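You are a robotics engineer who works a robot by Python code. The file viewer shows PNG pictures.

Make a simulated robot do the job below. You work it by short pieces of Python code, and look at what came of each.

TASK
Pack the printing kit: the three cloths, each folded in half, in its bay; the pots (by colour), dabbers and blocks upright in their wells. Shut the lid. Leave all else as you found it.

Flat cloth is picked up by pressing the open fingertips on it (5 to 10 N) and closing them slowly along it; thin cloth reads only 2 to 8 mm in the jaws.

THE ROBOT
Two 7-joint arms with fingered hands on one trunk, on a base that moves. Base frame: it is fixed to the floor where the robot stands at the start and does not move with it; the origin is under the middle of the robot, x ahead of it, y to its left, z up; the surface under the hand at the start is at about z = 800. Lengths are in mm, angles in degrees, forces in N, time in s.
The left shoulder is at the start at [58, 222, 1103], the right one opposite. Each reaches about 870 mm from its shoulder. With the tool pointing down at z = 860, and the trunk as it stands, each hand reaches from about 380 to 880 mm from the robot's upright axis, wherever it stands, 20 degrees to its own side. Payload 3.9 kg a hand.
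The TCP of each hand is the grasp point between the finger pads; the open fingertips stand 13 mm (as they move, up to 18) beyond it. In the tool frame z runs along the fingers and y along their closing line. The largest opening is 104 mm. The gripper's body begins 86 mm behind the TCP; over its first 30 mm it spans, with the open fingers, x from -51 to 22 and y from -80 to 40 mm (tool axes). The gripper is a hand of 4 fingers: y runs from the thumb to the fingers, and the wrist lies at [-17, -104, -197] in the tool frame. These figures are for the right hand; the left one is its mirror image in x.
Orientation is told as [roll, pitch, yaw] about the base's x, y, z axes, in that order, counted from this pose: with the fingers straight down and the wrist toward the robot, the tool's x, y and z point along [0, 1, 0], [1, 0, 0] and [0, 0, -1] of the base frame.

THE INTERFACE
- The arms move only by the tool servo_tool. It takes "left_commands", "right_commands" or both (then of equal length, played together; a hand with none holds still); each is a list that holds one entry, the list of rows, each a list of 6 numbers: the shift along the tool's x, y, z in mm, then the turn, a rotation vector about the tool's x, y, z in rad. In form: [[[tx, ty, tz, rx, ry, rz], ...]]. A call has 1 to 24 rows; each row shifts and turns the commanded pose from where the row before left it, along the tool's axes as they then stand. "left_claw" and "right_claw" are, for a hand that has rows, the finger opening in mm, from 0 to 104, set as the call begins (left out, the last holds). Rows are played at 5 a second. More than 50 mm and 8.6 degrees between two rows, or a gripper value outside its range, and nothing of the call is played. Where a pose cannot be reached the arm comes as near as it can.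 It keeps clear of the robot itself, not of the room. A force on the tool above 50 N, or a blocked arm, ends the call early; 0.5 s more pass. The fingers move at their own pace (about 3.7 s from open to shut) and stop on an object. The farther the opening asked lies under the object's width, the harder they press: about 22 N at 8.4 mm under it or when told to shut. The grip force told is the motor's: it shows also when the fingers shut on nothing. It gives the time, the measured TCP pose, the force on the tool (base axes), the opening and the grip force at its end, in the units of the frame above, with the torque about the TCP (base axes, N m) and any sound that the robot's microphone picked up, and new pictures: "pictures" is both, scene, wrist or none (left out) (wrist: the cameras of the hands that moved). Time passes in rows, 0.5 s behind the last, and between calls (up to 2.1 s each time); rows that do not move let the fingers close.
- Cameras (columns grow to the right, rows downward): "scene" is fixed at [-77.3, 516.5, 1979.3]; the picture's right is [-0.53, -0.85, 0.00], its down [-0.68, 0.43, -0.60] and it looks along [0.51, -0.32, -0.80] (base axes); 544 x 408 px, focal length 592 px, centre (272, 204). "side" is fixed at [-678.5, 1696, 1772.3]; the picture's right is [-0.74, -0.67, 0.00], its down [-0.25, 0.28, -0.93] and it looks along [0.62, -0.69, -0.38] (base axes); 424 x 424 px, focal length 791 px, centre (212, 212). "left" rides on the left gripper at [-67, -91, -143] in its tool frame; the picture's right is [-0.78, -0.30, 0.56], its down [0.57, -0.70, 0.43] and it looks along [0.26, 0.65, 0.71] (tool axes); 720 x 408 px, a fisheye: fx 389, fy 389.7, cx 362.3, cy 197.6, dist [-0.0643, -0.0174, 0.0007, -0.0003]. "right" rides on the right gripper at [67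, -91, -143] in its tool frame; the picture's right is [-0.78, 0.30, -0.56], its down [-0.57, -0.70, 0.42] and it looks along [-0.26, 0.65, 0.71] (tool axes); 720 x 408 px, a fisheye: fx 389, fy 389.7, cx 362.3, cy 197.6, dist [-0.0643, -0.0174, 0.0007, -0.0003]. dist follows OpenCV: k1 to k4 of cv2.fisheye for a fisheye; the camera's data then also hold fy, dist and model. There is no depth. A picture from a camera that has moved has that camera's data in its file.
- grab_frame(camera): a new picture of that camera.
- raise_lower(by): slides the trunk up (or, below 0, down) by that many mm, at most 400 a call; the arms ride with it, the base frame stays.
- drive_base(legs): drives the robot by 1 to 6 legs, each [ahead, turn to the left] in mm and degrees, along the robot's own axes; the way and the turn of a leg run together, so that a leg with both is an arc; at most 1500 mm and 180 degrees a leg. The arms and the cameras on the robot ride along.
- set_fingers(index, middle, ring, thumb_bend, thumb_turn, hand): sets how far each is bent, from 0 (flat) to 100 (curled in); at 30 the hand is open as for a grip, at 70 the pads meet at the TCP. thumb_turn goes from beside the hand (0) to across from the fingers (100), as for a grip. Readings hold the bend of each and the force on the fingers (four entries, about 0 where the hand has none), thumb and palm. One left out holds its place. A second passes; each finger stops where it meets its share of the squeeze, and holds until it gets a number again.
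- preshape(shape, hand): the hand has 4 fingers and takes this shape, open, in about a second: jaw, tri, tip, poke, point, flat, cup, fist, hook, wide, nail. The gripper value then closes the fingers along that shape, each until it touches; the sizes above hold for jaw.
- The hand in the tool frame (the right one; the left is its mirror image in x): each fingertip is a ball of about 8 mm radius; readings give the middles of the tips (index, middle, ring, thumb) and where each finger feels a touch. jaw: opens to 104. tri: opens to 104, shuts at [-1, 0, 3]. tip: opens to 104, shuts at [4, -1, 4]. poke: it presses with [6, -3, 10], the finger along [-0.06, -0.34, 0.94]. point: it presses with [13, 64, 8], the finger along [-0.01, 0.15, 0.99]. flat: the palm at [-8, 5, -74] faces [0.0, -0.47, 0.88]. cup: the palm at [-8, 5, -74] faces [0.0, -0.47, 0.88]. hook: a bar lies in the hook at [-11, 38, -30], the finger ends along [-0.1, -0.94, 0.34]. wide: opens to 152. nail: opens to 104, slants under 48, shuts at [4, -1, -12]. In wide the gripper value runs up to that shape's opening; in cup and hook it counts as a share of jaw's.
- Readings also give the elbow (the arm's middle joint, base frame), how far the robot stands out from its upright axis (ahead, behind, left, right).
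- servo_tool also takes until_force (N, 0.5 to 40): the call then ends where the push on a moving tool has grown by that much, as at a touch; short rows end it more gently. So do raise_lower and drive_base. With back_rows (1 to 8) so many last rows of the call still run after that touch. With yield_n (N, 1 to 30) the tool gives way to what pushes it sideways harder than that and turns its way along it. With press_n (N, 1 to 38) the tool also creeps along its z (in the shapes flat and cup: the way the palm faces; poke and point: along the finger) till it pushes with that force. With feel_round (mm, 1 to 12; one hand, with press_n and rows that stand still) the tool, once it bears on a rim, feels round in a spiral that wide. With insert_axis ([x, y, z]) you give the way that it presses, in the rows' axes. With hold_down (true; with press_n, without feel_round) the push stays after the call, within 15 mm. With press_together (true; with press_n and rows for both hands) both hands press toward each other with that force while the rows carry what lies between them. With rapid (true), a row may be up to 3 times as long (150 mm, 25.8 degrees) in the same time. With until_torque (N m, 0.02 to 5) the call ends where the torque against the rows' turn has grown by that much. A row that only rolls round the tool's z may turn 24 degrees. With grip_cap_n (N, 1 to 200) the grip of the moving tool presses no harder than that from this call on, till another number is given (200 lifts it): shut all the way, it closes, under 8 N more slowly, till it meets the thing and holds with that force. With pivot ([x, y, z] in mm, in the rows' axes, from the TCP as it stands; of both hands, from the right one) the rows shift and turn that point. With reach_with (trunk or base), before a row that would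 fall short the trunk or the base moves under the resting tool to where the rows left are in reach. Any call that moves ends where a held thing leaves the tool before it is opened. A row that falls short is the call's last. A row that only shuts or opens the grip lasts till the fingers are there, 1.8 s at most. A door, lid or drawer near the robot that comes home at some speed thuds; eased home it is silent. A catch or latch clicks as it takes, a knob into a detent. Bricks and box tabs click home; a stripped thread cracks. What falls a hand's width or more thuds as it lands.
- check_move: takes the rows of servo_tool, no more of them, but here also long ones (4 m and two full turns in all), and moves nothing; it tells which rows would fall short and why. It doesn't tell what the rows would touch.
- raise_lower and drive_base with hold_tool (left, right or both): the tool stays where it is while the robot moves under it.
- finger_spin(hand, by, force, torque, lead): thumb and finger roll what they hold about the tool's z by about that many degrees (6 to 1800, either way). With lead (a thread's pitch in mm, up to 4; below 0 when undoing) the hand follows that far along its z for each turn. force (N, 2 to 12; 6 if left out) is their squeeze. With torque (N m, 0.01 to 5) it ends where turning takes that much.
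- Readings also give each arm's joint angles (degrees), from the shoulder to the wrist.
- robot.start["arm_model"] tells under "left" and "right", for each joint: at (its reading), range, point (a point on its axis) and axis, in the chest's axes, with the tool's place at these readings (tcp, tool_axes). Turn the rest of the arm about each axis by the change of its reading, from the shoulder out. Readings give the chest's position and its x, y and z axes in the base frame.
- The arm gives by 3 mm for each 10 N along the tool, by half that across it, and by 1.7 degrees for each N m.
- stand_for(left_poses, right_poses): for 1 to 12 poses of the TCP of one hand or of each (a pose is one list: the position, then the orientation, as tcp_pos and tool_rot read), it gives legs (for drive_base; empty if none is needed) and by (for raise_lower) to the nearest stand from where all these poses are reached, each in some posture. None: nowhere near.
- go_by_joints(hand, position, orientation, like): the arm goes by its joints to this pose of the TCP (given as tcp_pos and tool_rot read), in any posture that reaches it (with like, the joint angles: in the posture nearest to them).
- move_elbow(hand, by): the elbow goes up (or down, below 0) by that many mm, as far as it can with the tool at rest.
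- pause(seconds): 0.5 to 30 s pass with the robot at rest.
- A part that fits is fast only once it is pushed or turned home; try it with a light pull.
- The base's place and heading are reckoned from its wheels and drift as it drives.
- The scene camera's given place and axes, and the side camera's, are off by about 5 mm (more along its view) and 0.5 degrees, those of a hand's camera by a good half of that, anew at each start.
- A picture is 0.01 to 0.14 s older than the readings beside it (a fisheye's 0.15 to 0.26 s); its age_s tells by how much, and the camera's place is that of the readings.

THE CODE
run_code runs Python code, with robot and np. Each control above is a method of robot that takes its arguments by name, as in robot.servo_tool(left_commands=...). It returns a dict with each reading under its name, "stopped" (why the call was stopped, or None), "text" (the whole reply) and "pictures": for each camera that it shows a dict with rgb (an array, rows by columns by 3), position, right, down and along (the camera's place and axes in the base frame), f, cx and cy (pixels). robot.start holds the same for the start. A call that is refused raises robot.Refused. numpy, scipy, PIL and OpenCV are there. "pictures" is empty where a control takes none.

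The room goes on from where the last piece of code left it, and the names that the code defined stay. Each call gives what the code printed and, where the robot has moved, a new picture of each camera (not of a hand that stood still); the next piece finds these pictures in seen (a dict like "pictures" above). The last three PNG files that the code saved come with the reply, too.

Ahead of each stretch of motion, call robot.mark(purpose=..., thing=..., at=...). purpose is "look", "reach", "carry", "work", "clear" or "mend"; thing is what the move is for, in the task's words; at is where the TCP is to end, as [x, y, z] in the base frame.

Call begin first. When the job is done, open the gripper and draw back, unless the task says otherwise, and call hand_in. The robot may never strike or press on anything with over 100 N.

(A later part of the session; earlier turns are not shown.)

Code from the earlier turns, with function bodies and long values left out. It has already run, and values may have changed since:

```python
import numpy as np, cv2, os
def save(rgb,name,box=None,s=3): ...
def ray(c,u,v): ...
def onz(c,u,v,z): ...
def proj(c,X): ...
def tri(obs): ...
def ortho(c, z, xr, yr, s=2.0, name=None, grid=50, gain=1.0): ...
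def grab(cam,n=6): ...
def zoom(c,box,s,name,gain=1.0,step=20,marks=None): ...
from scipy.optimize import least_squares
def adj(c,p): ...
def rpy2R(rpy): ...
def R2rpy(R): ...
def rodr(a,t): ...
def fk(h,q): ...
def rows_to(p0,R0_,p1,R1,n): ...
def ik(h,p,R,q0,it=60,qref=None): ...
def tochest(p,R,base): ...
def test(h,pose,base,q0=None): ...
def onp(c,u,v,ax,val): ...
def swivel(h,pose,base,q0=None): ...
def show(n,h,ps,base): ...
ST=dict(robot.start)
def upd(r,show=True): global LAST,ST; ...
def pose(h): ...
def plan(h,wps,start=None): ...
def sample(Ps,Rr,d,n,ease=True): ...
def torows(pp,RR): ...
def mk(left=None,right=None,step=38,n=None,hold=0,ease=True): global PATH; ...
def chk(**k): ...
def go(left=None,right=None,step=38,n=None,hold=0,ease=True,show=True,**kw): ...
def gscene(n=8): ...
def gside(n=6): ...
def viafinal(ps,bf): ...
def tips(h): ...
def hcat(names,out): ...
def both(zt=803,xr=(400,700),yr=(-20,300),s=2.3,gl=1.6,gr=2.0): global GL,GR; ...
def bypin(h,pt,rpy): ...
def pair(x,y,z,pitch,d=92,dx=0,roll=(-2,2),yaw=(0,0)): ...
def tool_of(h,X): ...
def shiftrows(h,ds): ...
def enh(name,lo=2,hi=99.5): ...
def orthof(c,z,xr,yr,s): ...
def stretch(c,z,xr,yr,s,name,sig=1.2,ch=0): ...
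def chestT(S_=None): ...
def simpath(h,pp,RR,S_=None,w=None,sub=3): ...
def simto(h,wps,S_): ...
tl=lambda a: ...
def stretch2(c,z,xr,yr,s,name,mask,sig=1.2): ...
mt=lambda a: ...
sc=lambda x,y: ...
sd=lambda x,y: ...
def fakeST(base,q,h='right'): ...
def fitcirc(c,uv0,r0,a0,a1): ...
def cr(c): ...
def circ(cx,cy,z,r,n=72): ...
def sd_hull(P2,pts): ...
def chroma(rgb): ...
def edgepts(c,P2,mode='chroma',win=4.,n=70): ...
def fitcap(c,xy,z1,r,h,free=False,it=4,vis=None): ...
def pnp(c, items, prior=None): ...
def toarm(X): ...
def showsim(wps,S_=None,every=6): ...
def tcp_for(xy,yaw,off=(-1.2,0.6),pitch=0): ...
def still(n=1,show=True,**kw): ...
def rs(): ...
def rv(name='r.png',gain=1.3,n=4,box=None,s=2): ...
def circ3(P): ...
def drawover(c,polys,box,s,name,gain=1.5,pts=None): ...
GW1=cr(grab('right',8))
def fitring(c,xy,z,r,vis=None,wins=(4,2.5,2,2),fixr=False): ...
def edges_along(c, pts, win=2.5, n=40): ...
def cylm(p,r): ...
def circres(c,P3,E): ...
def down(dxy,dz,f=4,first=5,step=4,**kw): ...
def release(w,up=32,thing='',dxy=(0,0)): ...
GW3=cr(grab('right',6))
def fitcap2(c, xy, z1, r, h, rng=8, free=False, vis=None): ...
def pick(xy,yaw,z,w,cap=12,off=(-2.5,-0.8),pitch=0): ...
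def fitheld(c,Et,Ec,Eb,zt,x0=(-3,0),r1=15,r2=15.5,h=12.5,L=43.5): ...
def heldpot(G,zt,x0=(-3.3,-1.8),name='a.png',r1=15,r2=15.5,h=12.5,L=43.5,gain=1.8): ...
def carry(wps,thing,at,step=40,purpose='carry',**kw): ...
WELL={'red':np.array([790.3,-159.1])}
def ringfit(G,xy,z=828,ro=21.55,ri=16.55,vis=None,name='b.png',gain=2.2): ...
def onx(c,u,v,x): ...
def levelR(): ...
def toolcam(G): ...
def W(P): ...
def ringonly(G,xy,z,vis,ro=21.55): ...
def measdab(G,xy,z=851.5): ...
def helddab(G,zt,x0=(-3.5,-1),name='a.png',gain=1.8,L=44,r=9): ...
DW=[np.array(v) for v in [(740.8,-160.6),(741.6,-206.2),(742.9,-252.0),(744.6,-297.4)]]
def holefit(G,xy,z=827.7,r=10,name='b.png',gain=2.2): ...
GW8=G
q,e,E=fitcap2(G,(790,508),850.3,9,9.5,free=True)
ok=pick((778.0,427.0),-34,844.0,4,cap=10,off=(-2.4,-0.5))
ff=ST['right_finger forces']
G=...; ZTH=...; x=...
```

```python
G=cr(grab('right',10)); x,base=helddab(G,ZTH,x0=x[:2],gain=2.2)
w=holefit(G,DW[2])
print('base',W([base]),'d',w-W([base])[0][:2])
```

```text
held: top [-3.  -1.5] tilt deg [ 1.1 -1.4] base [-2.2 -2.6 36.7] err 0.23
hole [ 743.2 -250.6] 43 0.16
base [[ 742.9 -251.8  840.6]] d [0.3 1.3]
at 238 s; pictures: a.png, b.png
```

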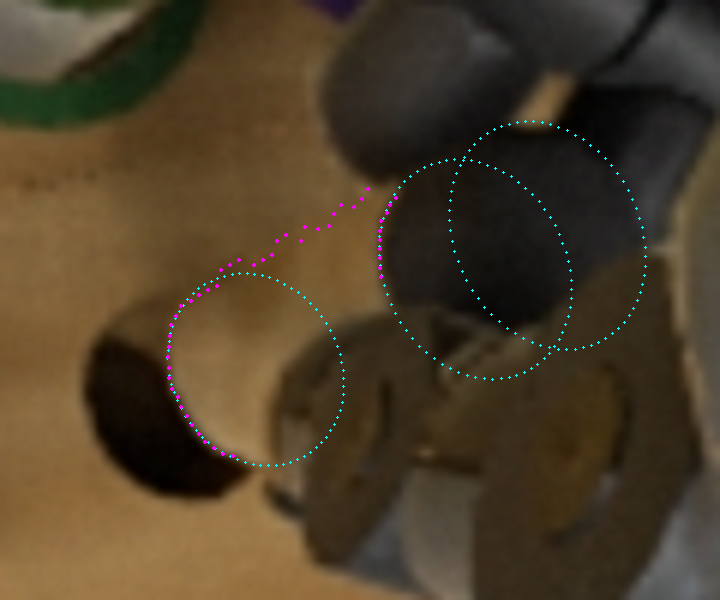

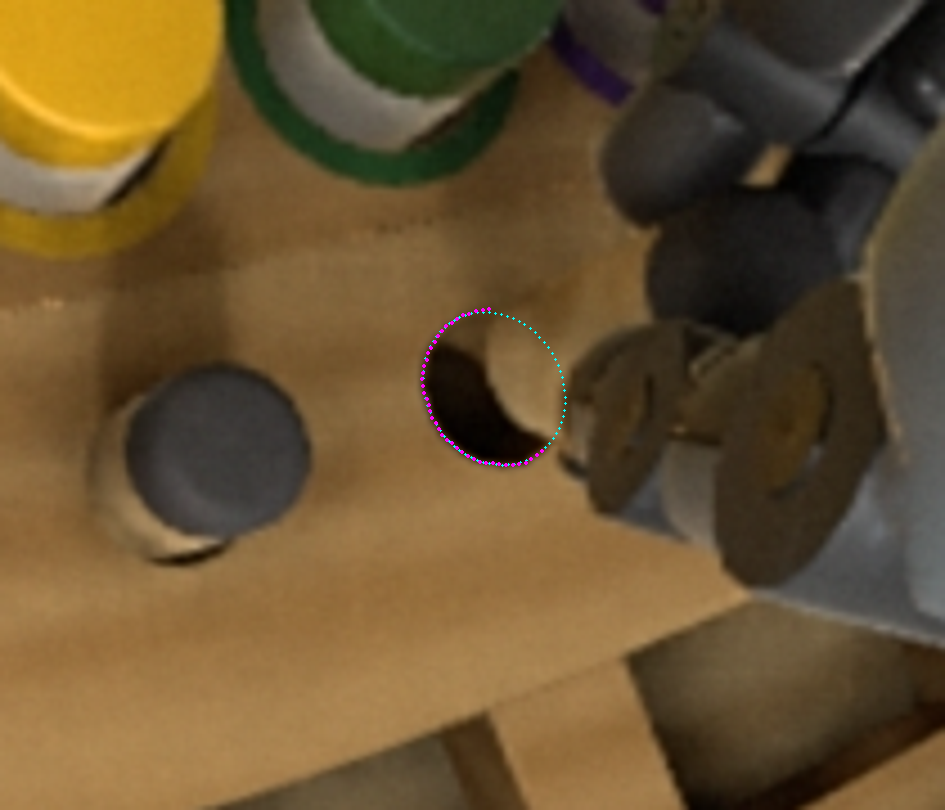

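```python
GW9=G; STW9=dict(ST)
def platez(G,keys,idx):
    out=[]
    for z in (825,829):
        P=[]
        for k in keys:
            cc_=proj(G,np.r_[WELL[k],z]); P.append(ringonly(G,WELL[k],z,lambda E:E[:,1]>cc_[1]+3))
        out.append(np.linalg.norm(P[0]-P[-1])/(idx[-1]-idx[0]))
    z=825+4*(out[0]-45.75)/(out[0]-out[1]); print('spacing',np.round(out,2),'plate z',round(z,1)); return z
zp=platez(G,['red','green'],[0,2])
print('prev',platez(GW8,['red','yellow'],[0,1]))
w=holefit(G,DW[2],z=float(np.clip(zp,825.5,828.5))); d=w-W([base])[0][:2]; print(d); DW[2]=w.copy()
down(d,38,f=3,first=6); rs()
```

```text
spacing [46.3 45.4] plate z 827.6
spacing [46.6 45.7] plate z 828.6
prev 828.60441990741
hole [ 743.2 -250.6] 43 0.15
[0.3 1.2]
t 240.1 tcp [747.1, -251.5, 861.4] [0.2, 0.2, -44.0] F [-0.1, -0.2, -0.3] T [0.01, -0.03, 0.02] w 10.0 gf 8.2 
  ff [3.7, 4.4, 0.0, 0.1, 7.1, 0.0] tips [[7.8, 9.9, 4.2], [-10.9, 10.5, 4.0], [-30.0, -5.1, -63.8], [0.1, -16.1, 1.5]] 
  touch [[4.1, 3.9, 3.8], [-7.1, 6.4, 3.6], None, [-0.4, -9.9, 3.0]] q [55.9, 109.2, -79.6, 81.3, -99.5, 46.3, -121.9] elb [343.9, -197.9, 1188.1] stopped stopped in row 5 (right hand): the force on the tool changed by as much as was asked; the commanded pose now lies on the row's line, as far along as the tool got
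  >> stopped in row 5 (right hand): the force on the tool changed by as much as was asked; the commanded pose now lies on the row's line, as far along as the tool got
at 240 s; pictures: scene, right, side, b.png
```

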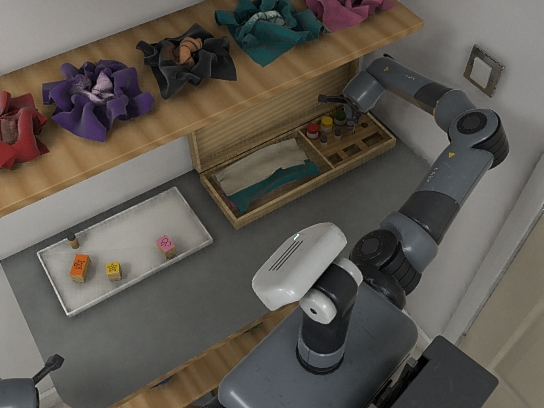

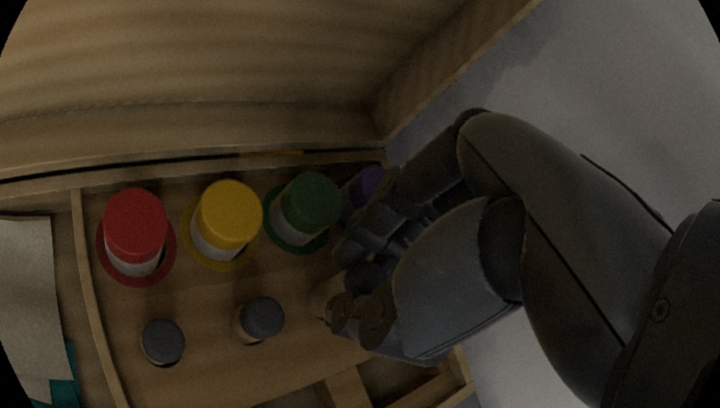

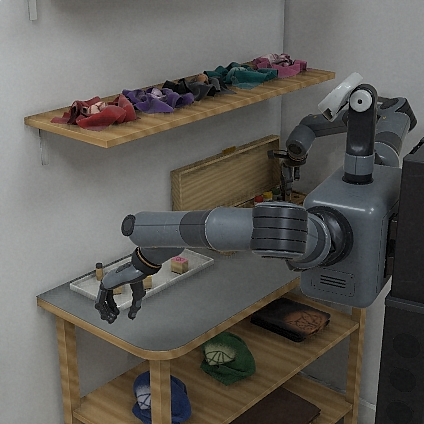

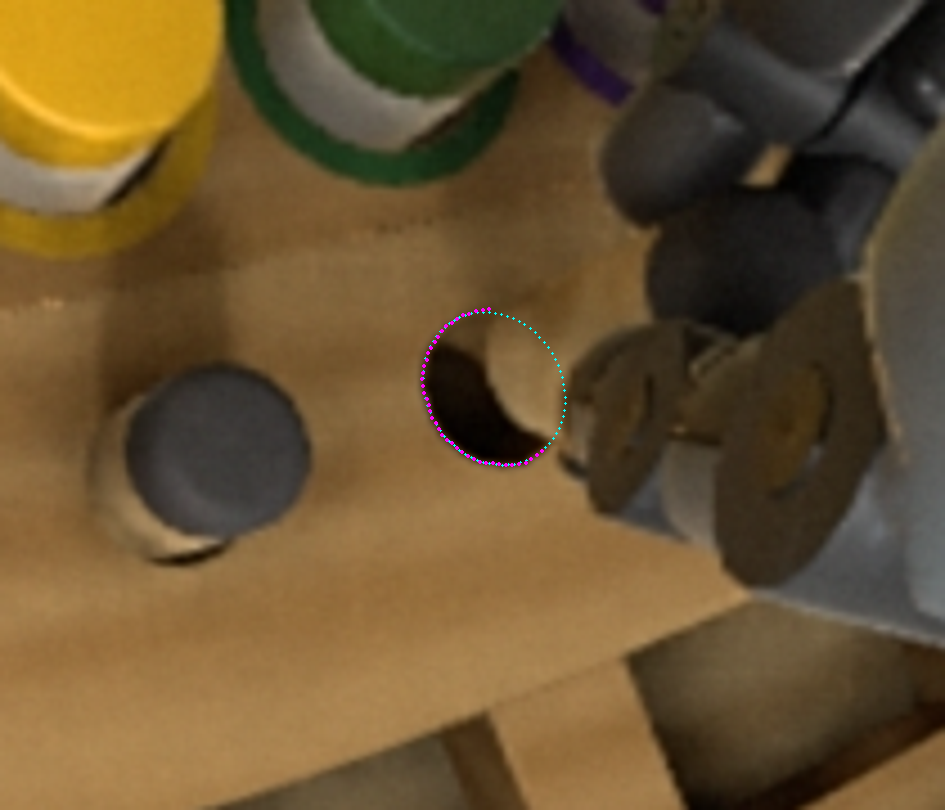

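```python
G=cr(grab('right',12))
drawover(G,[circ(*DW[2],827.6,10)],(285,255,375,345),10,'a.png',gain=2.8)
zoom(G,(285,255,375,345),10,'b.png',gain=2.8,step=0)
```

```text
at 240 s; pictures: a.png, b.png
```

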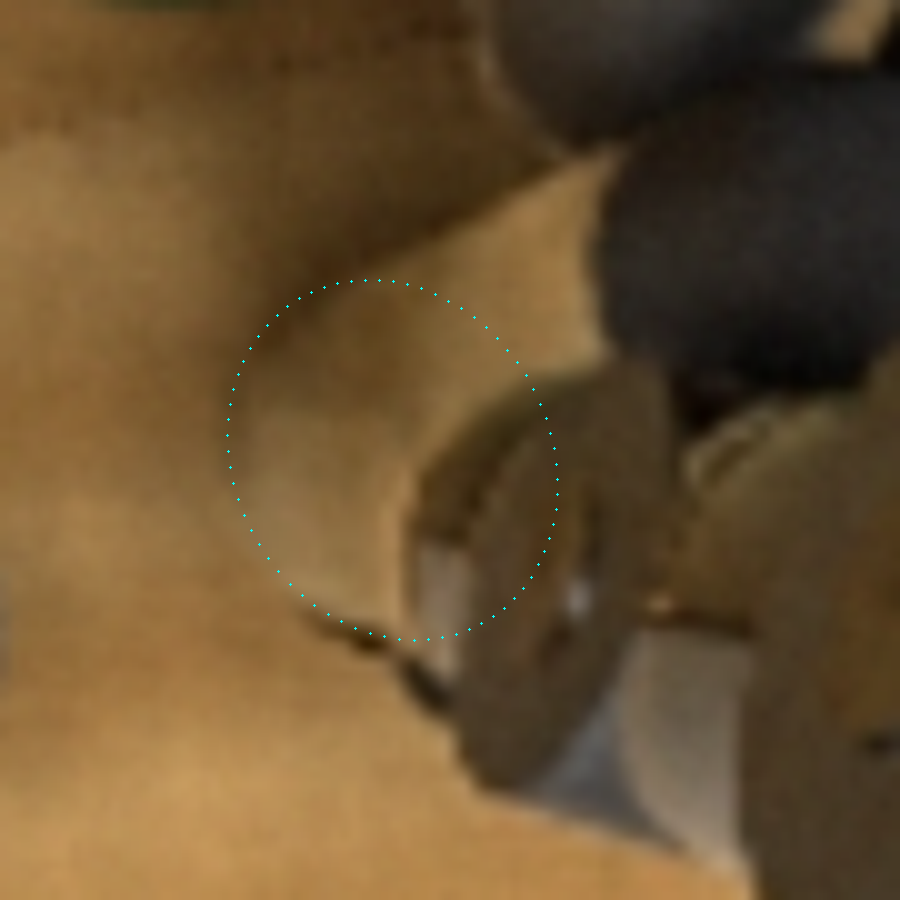

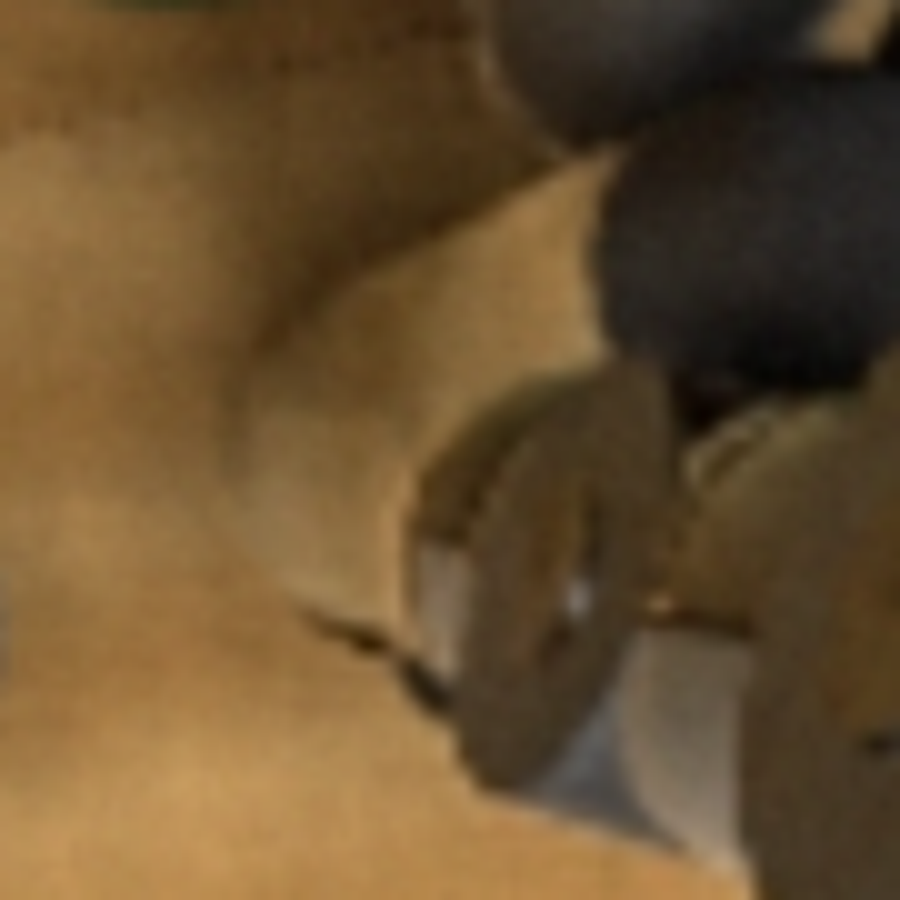

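```python
down((-0.7,0.0),22,f=4,first=2,step=4); rs()
```

```text
t 241.2 tcp [745.9, -251.6, 859.9] [0.2, 0.2, -44.0] F [0.0, -1.1, -0.4] T [0.03, -0.03, 0.04] w 9.4 gf 9.6 
  ff [4.7, 5.7, 0.0, 0.1, 8.3, 0.1] tips [[7.8, 9.9, 4.2], [-10.9, 10.5, 4.0], [-30.0, -5.1, -63.8], [1.4, -15.9, 2.2]] 
  touch [[4.0, 6.4, 4.2], [-7.6, 6.3, 4.0], None, [-0.8, -9.5, 3.0]] q [55.6, 109.3, -79.6, 81.5, -99.7, 46.2, -121.6] elb [343.1, -198.0, 1188.9] stopped stopped in row 3 (right hand): the force on the tool changed by as much as was asked; the commanded pose now lies on the row's line, as far along as the tool got
  >> stopped in row 3 (right hand): the force on the tool changed by as much as was asked; the commanded pose now lies on the row's line, as far along as the tool got
at 241 s; pictures: scene, side
```

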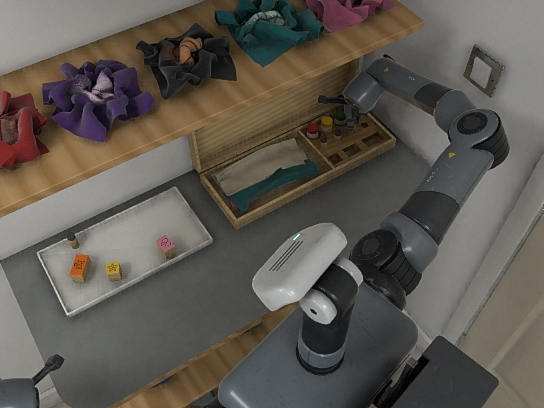

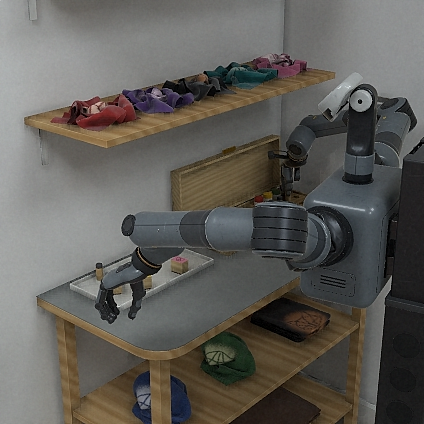

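```python
G2=cr(grab('right',12))
zoom(G2,(285,245,395,345),8,'b.png',gain=2.8,step=0)
xo,bo=x.copy(),base.copy()
x2,base2=helddab(G2,ZTH,x0=x[:2],gain=2.6)
print('base now',W([base2]))
for z in (827.6,826,824.5,823):
    Eo,_=edgepts(GW9,proj(GW9,circ(*DW[2],827.6,10)),win=2,n=70); Eo=Eo[(Eo[:,0]<306)|((Eo[:,1]>318)&(Eo[:,0]<320))]
    s=least_squares(lambda p:circres(GW9,circ(p[0],p[1],z,p[2]),Eo),[*DW[2],10],loss='cauchy',f_scale=.5); print(z,np.round(s.x,2))
for nm,g_ in (('hover',GW9),('now',G2)):
  for k,xy in (('d0',DW[0]),('d1',DW[1])):
    q,e,E=fitcap2(g_,xy,850,9,9.5,free=True,rng=4); print(nm,k,np.round(q,1),round(e,2))
```

```text
held: top [-3.4 -1.5] tilt deg [-0.1 -0.9] base [-3.5 -2.3 36.7] err 0.25
base now [[ 741.9 -252.5  823.2]]
827.6 [ 743.2 -250.7   10. ]
826 [ 743.4 -251.6   10.1]
824.5 [ 743.5 -252.4   10.2]
823 [ 743.6 -253.2   10.3]
hover d0 [ 740.6 -158.8    9.2    5.7] 0.17
hover d1 [ 742.  -205.3    9.1    8.6] 0.13
now d0 [ 739.4 -159.4    9.2    7.2] 0.14
now d1 [ 740.8 -206.4    9.2    8.7] 0.14
at 241 s; pictures: b.png, a.png
```

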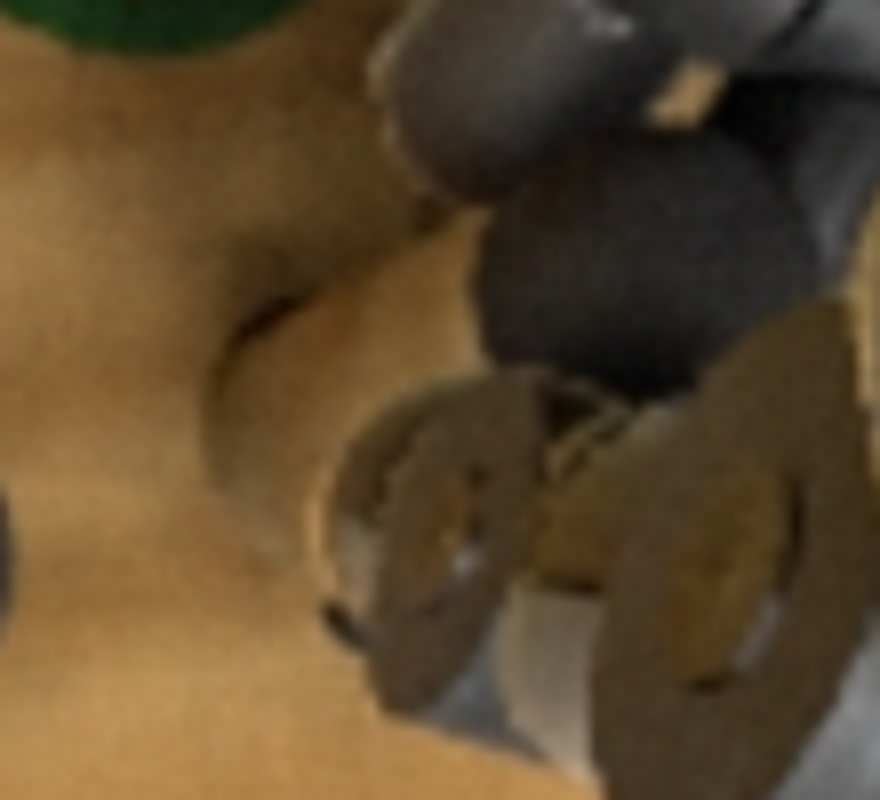

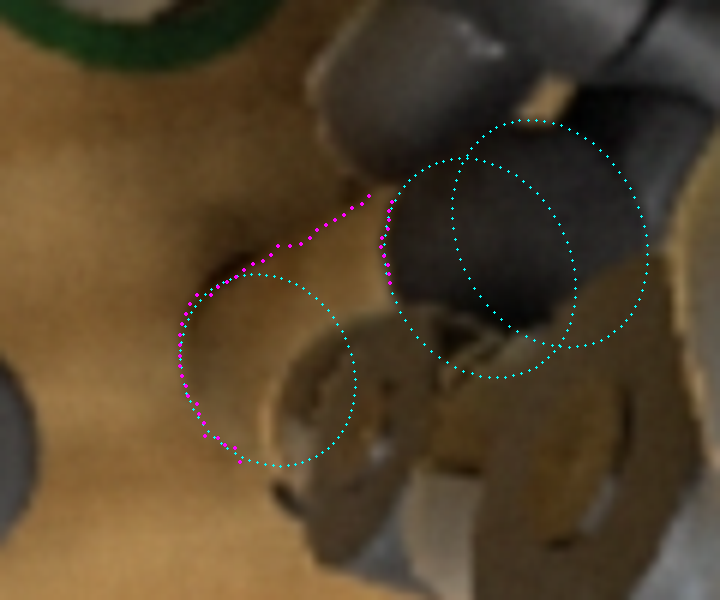

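```python
down((0.0,-0.4),21,f=5,first=3,step=4); rs()
G2=cr(grab('right',8)); zoom(G2,(265,235,405,355),6,'b.png',gain=2.8,step=0)
```

```text
t 243.3 tcp [746.4, -252.0, 843.0] [0.2, 0.2, -44.0] F [0.2, -0.9, 1.1] T [-0.02, -0.02, 0.02] w 10.3 gf 9.4 
  ff [4.8, 6.4, 0.1, 0.0, 8.8, 0.0] tips [[7.8, 9.9, 4.2], [-10.9, 10.5, 4.0], [-30.0, -5.1, -63.8], [-0.5, -16.2, 2.4]] 
  touch [[4.6, 6.5, 4.1], [-8.1, 6.4, 3.6], None, [-0.4, -10.2, 1.5]] q [54.3, 107.9, -80.1, 80.8, -100.7, 44.4, -120.1] elb [349.0, -198.1, 1183.0] stopped stopped in row 6 (right hand): the force on the tool changed by as much as was asked; the commanded pose now lies on the row's line, as far along as the tool got
  >> stopped in row 6 (right hand): the force on the tool changed by as much as was asked; the commanded pose now lies on the row's line, as far along as the tool got
at 243 s; pictures: scene, right, side, b.png
```

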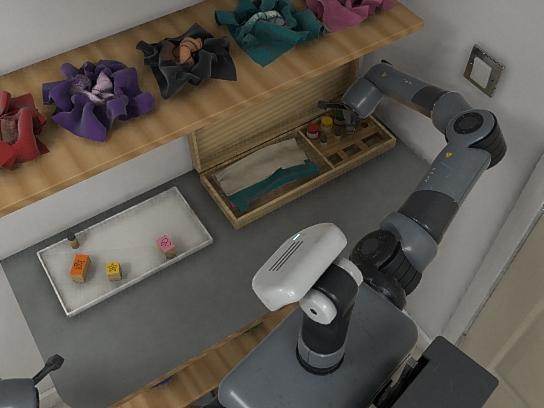

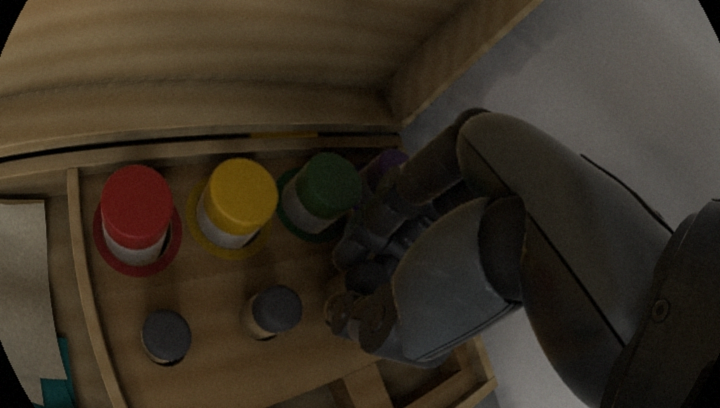

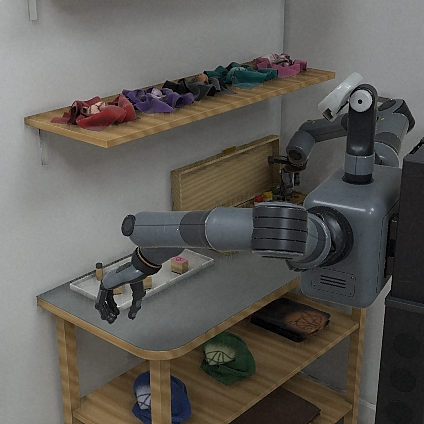

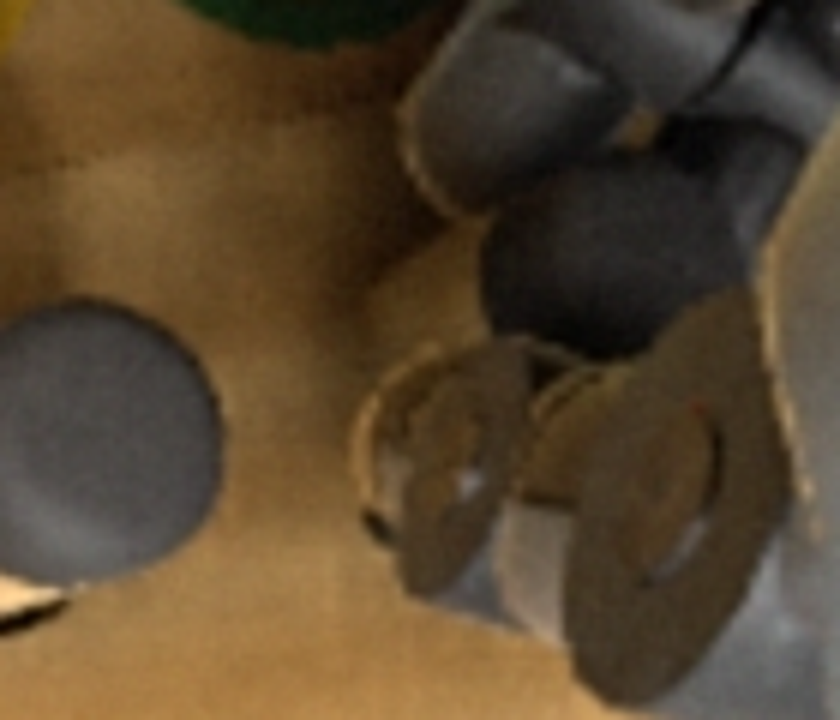

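```python
release(22,36,'third dabber'); print(ST['right_tcp_pos'],ST['right_wrist_force'],ST['right_finger forces'])
for yaw,pt in [(-25,0),(-20,-5),(-10,-5),(-20,-8),(-25,-10),(-10,0)]:
    t=tcp_for((788,506),yaw,(-2.4,-0.5))
    o=simto('right',[[742,-190,895,0,0,-43],[745,130,898,0,pt/2,(yaw-43)/2],[780,455,889,0,pt,yaw-2],[*t,876,0,pt,yaw],[*t,843,0,pt,yaw]],ST)
    q,ep,er,pts,we=o[-1]; print(yaw,pt,np.round(q),round(ep,1),round(er,3),np.round(pts[3]),np.round(we))
```

```text
[746.2, -251.3, 878.1] [0.2, -0.2, -0.3] [0.0, 0.0, 0.0, 0.0, 0.1, 0.1]
-25 0 [  89.   -7.  -40.   12. -161.   78. -104.] 3.5 0.466 [ 473.  265. 1097.] [ 721.  499. 1076.]
-20 -5 [  90.   -1.  -68.   22. -139.   77. -100.] 0.2 0.011 [ 485.  250. 1093.] [ 708.  508. 1070.]
-10 -5 [  87.    7.  -70.   36. -138.   74. -104.] 0.1 0.008 [ 510.  212. 1089.] [ 708.  491. 1070.]
-20 -8 [  89.   -1.  -69.   25. -142.   78.  -97.] 0.2 0.01 [ 487.  247. 1090.] [ 698.  515. 1066.]
-25 -10 [  92.   -9.  -66.   11. -145.   77.  -96.] 0.2 0.014 [ 458.  280. 1094.] [ 693.  527. 1063.]
-10 0 [  88.    6.  -69.   30. -132.   73. -109.] 0.1 0.007 [ 506.  220. 1093.] [ 725.  482. 1075.]
at 246 s; pictures: scene, right, side
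```

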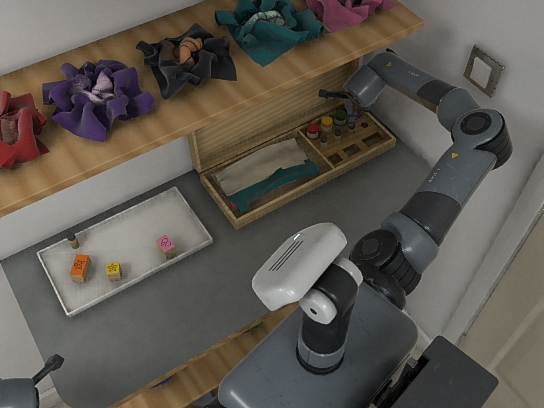

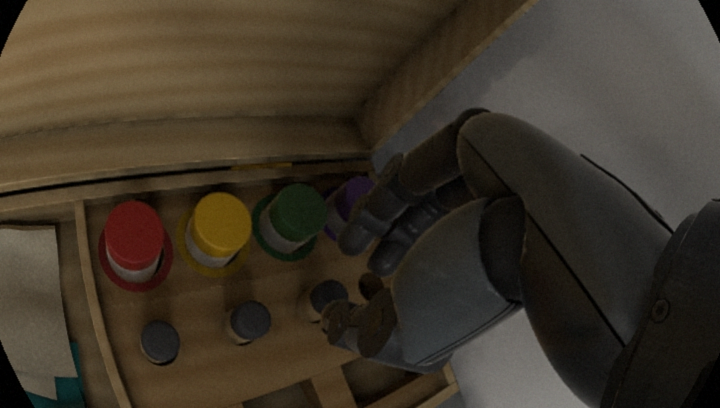

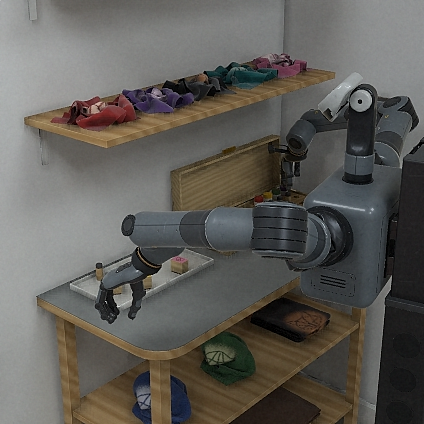

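```python
yaw=-12; pt=-3; t=tcp_for((787.5,506),yaw,(-2.4,-0.5))
carry([[742,-190,895,0,0,-42],[745,130,898,0,pt/2,-28],[778,455,889,0,pt,yaw-2],[*t,876,0,pt,yaw]],'fourth dabber',[*t,844],purpose='reach',right_claw=32,step=42,hold=2)
G=cr(grab('right',8)); PG=measdab(G,(787.5,506),850.0); GT7=G; STT7=dict(ST)
```

```text
check: ['every row is in reach']
elbow min y -198 max z 1199 max x 548 fe max z 1130 q end [  90.    7.  -68.   34. -134.   78. -106.]
t 249.9 tcp [788.7, 508.3, 875.1] [-0.3, -2.8, -12.0] F [0.0, -0.2, -0.5] T [0.03, -0.06, 0.03] w 32.2 gf 0.1 
  ff [0.1, 0.0, 0.0, 0.0, 0.0, 0.0] tips [[10.0, 24.3, 3.7], [-11.7, 23.2, 4.4], [-30.0, -7.0, -54.1], [-0.5, -25.2, 1.7]] 
  touch None q [90.2, 7.1, -69.1, 33.6, -132.9, 77.4, -105.7] elb [508.1, 218.0, 1107.0] stopped None
848.0 [789.4 501.7   9.    9.6] 0.24
850.0 [788.4 502.8   8.8   9.5] 0.25
852.0 [787.4 503.9   8.8   9.3] 0.25
[788.4 502.7   9.    9.5] 0.31489759486414926 [-5.4 -0.4 25.1]
at 250 s; pictures: scene, right, side, a.png
```

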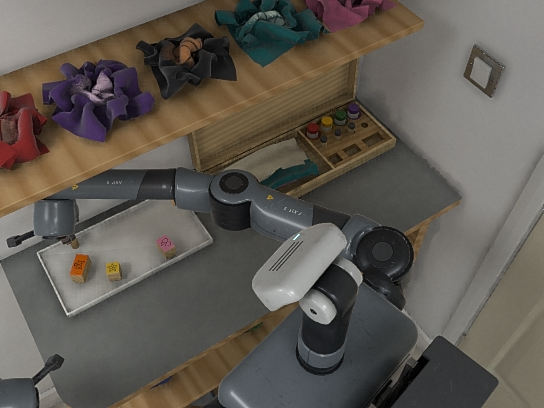

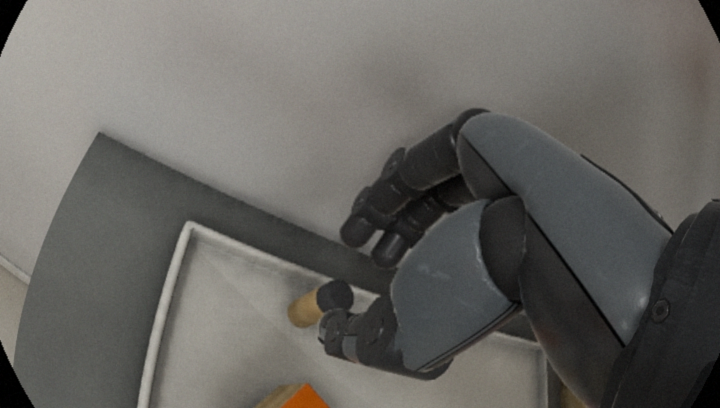

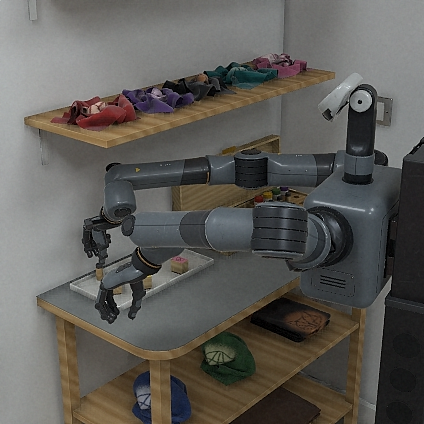

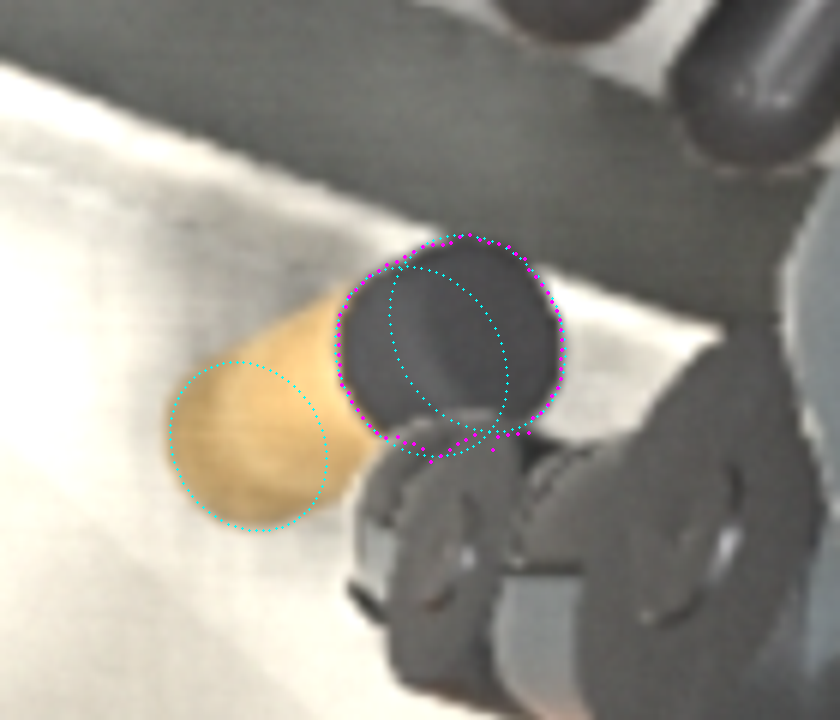

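```python
ok=pick((788.6,502.5),-12,843.5,4,cap=10,off=(-2.6,-0.5),pitch=-3)
ff=ST['right_finger forces']
if ok and min(ff[0],ff[1],ff[4])>1.0:
    G=cr(grab('right',6)); ZTH=ST['right_tcp_pos'][2]-849.8; x,base=helddab(G,ZTH)
    yaw=-44; t=tcp_for((744.6,-297.8),yaw,base[:2]+[0,-0.3]); p,R=pose('right')
    carry([[p[0],p[1],880,0,-3,-12],[775,465,904,0,-3,-14],[735,90,906,0,-3,-30],[722,-258,902,0,-3,-43],[*t,876,0,-3,yaw]],'fourth dabber',[*t,844],step=43,hold=2)
    G=cr(grab('right',10)); x,base=helddab(G,ZTH,x0=x[:2],gain=2.4)
    zp=platez(G,['red','purple'],[0,3])
    w=holefit(G,(744.6,-297.8),z=826.2)
    print('base',W([base]),'d',w-W([base])[0][:2])
```

```text
at [790.0, 505.3, 842.7] [0.2, -0.5, -0.2] [0.1, 0.0, 0.0, 0.1, 0.0, 0.1]
t 252.7 tcp [789.5, 504.6, 843.3] [0.2, -3.0, -12.1] F [0.1, -0.2, -0.2] T [0.02, -0.02, 0.04] w 10.3 gf 9.5 
  ff [4.3, 5.1, 0.0, 0.0, 9.2, 0.0] tips [[8.3, 11.6, 3.1], [-11.1, 11.1, 4.0], [-29.6, -7.2, -58.6], [0.4, -15.8, 1.6]] 
  touch [[4.0, 7.1, 3.9], [-6.6, 6.7, 4.4], None, [0.3, -8.9, 2.8]] q [87.6, 6.8, -70.8, 33.8, -133.9, 74.7, -103.7] elb [509.1, 214.9, 1092.9] stopped None
held: top [-2.9 -0.1] tilt deg [ 1.5 -2.1] base [-1.8 -1.7 37.5] err 0.13
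check: ['every row is in reach']
elbow min y -200 max z 1211 max x 548 fe max z 1137 q end [  58.  111.  -84.   77.  -97.   42. -127.]
t 257.7 tcp [748.9, -297.8, 875.8] [0.1, -3.3, -43.9] F [0.0, -0.3, -0.1] T [0.04, -0.01, 0.04] w 10.0 gf 9.5 
  ff [4.4, 5.3, 0.0, 0.0, 9.3, 0.0] tips [[8.3, 11.6, 3.1], [-11.1, 11.1, 4.0], [-29.3, -4.6, -63.6], [0.4, -15.8, 1.6]] 
  touch [[3.7, 7.1, 4.4], [-7.4, 5.8, 3.7], None, [0.4, -9.2, 2.9]] q [51.7, 110.7, -77.7, 76.8, -97.0, 41.4, -127.1] elb [337.0, -199.1, 1193.0] stopped None
held: top [-2.6  0.8] tilt deg [ 0.1 -3. ] base [-2.6 -1.5 37.5] err 0.22
spacing [46.1 45.2] plate z 826.7
hole [ 744.3 -297.3] 41 0.15
base [[ 746.  -298.6  838.3]] d [-1.7  1.2]
at 258 s; pictures: scene, right, side, a.png, b.png
```

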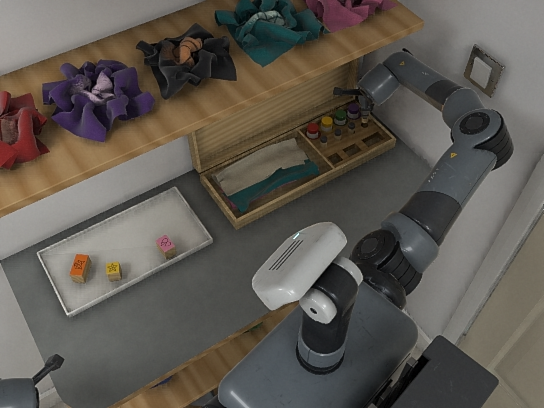

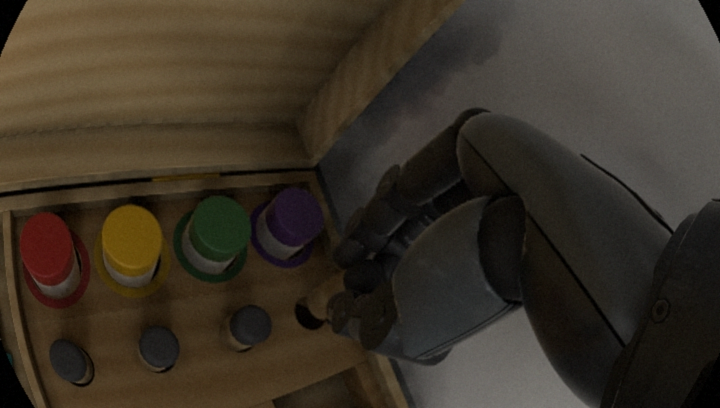

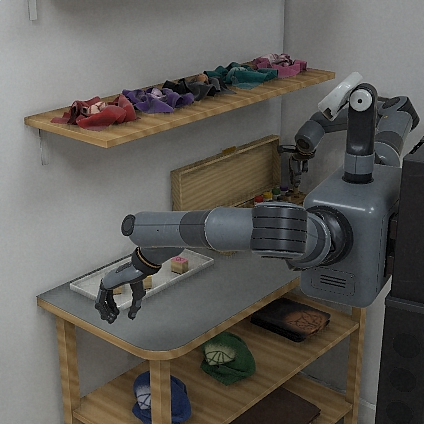

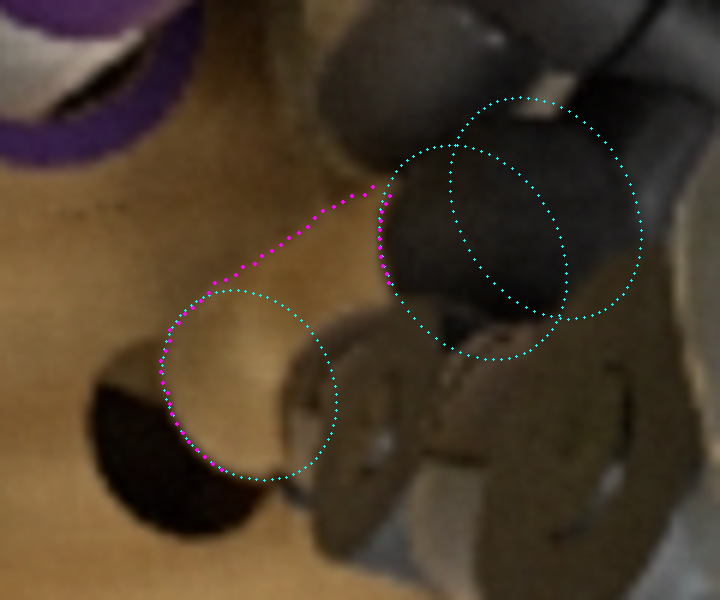

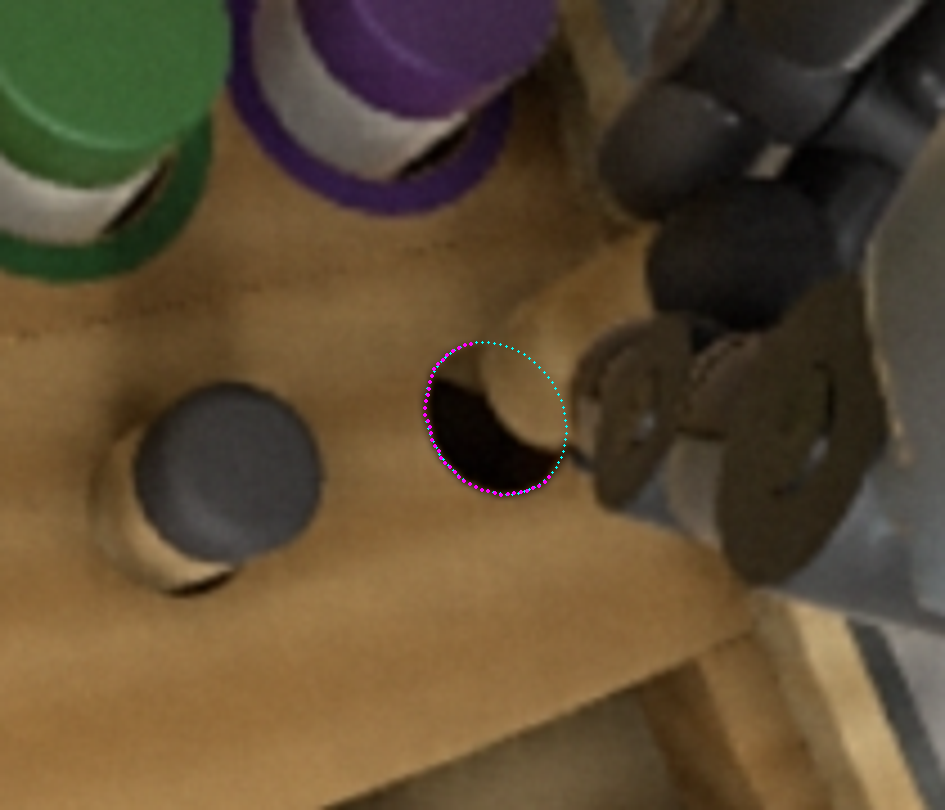

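```python
GW10=G; STW10=dict(ST); DW[3]=w.copy()
down((-1.8,0.8),38,f=4,first=5); rs()
```

```text
t 260.3 tcp [747.3, -297.4, 843.8] [0.1, -3.3, -43.9] F [-0.4, -0.7, 1.3] T [0.08, -0.03, 0.06] w 9.9 gf 10.1 
  ff [4.9, 6.4, 0.0, 0.0, 9.7, 0.1] tips [[8.2, 9.6, 4.1], [-11.1, 11.1, 4.0], [-29.3, -4.6, -63.6], [0.4, -15.8, 1.6]] 
  touch [[3.7, 6.9, 4.4], [-8.5, 6.1, 3.9], None, [-1.0, -8.3, 3.3]] q [49.3, 108.2, -78.8, 76.0, -99.2, 38.2, -123.6] elb [345.9, -198.8, 1182.9] stopped stopped in row 10 (right hand): the force on the tool changed by as much as was asked; the commanded pose now lies on the row's line, as far along as the tool got
  >> stopped in row 10 (right hand): the force on the tool changed by as much as was asked; the commanded pose now lies on the row's line, as far along as the tool got
at 260 s; pictures: scene, right, side
```

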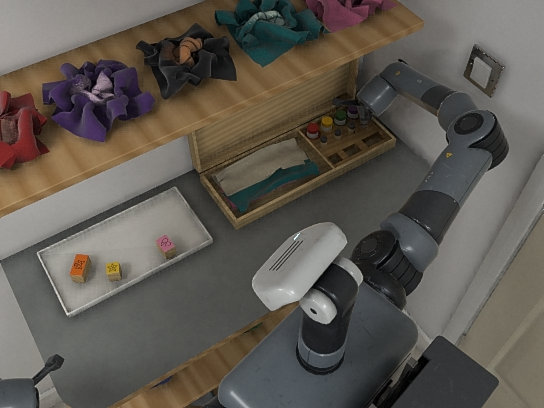

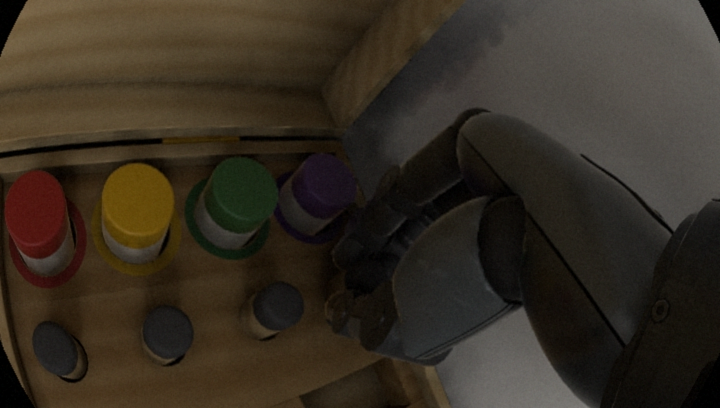

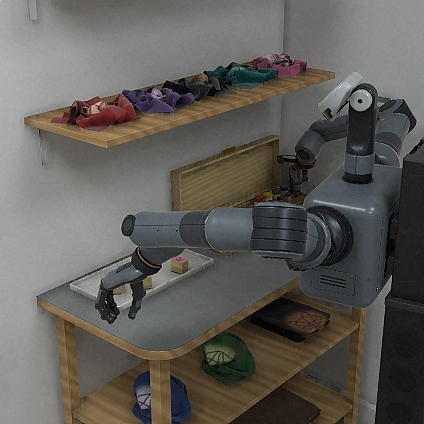

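```python
release(21,36,'fourth dabber'); print(ST['right_tcp_pos'],ST['right_wrist_force'],ST['right_finger forces'])
ortho(GW8,827,(630,780),(-350,-110),4.5,'a.png',grid=10,gain=2.4)
ortho(GW3,827.5,(630,780),(-350,-110),4.5,'b.png',grid=10,gain=2.2)
ortho(GW1,828,(630,780),(-350,-110),4.5,'c.png',grid=10,gain=2.2)
```

```text
[746.4, -297.4, 878.9] [0.0, -0.3, -0.4] [0.1, 0.0, 0.1, 0.1, 0.0, 0.1]
at 263 s; pictures: scene, right, side, a.png, b.png, c.png
```

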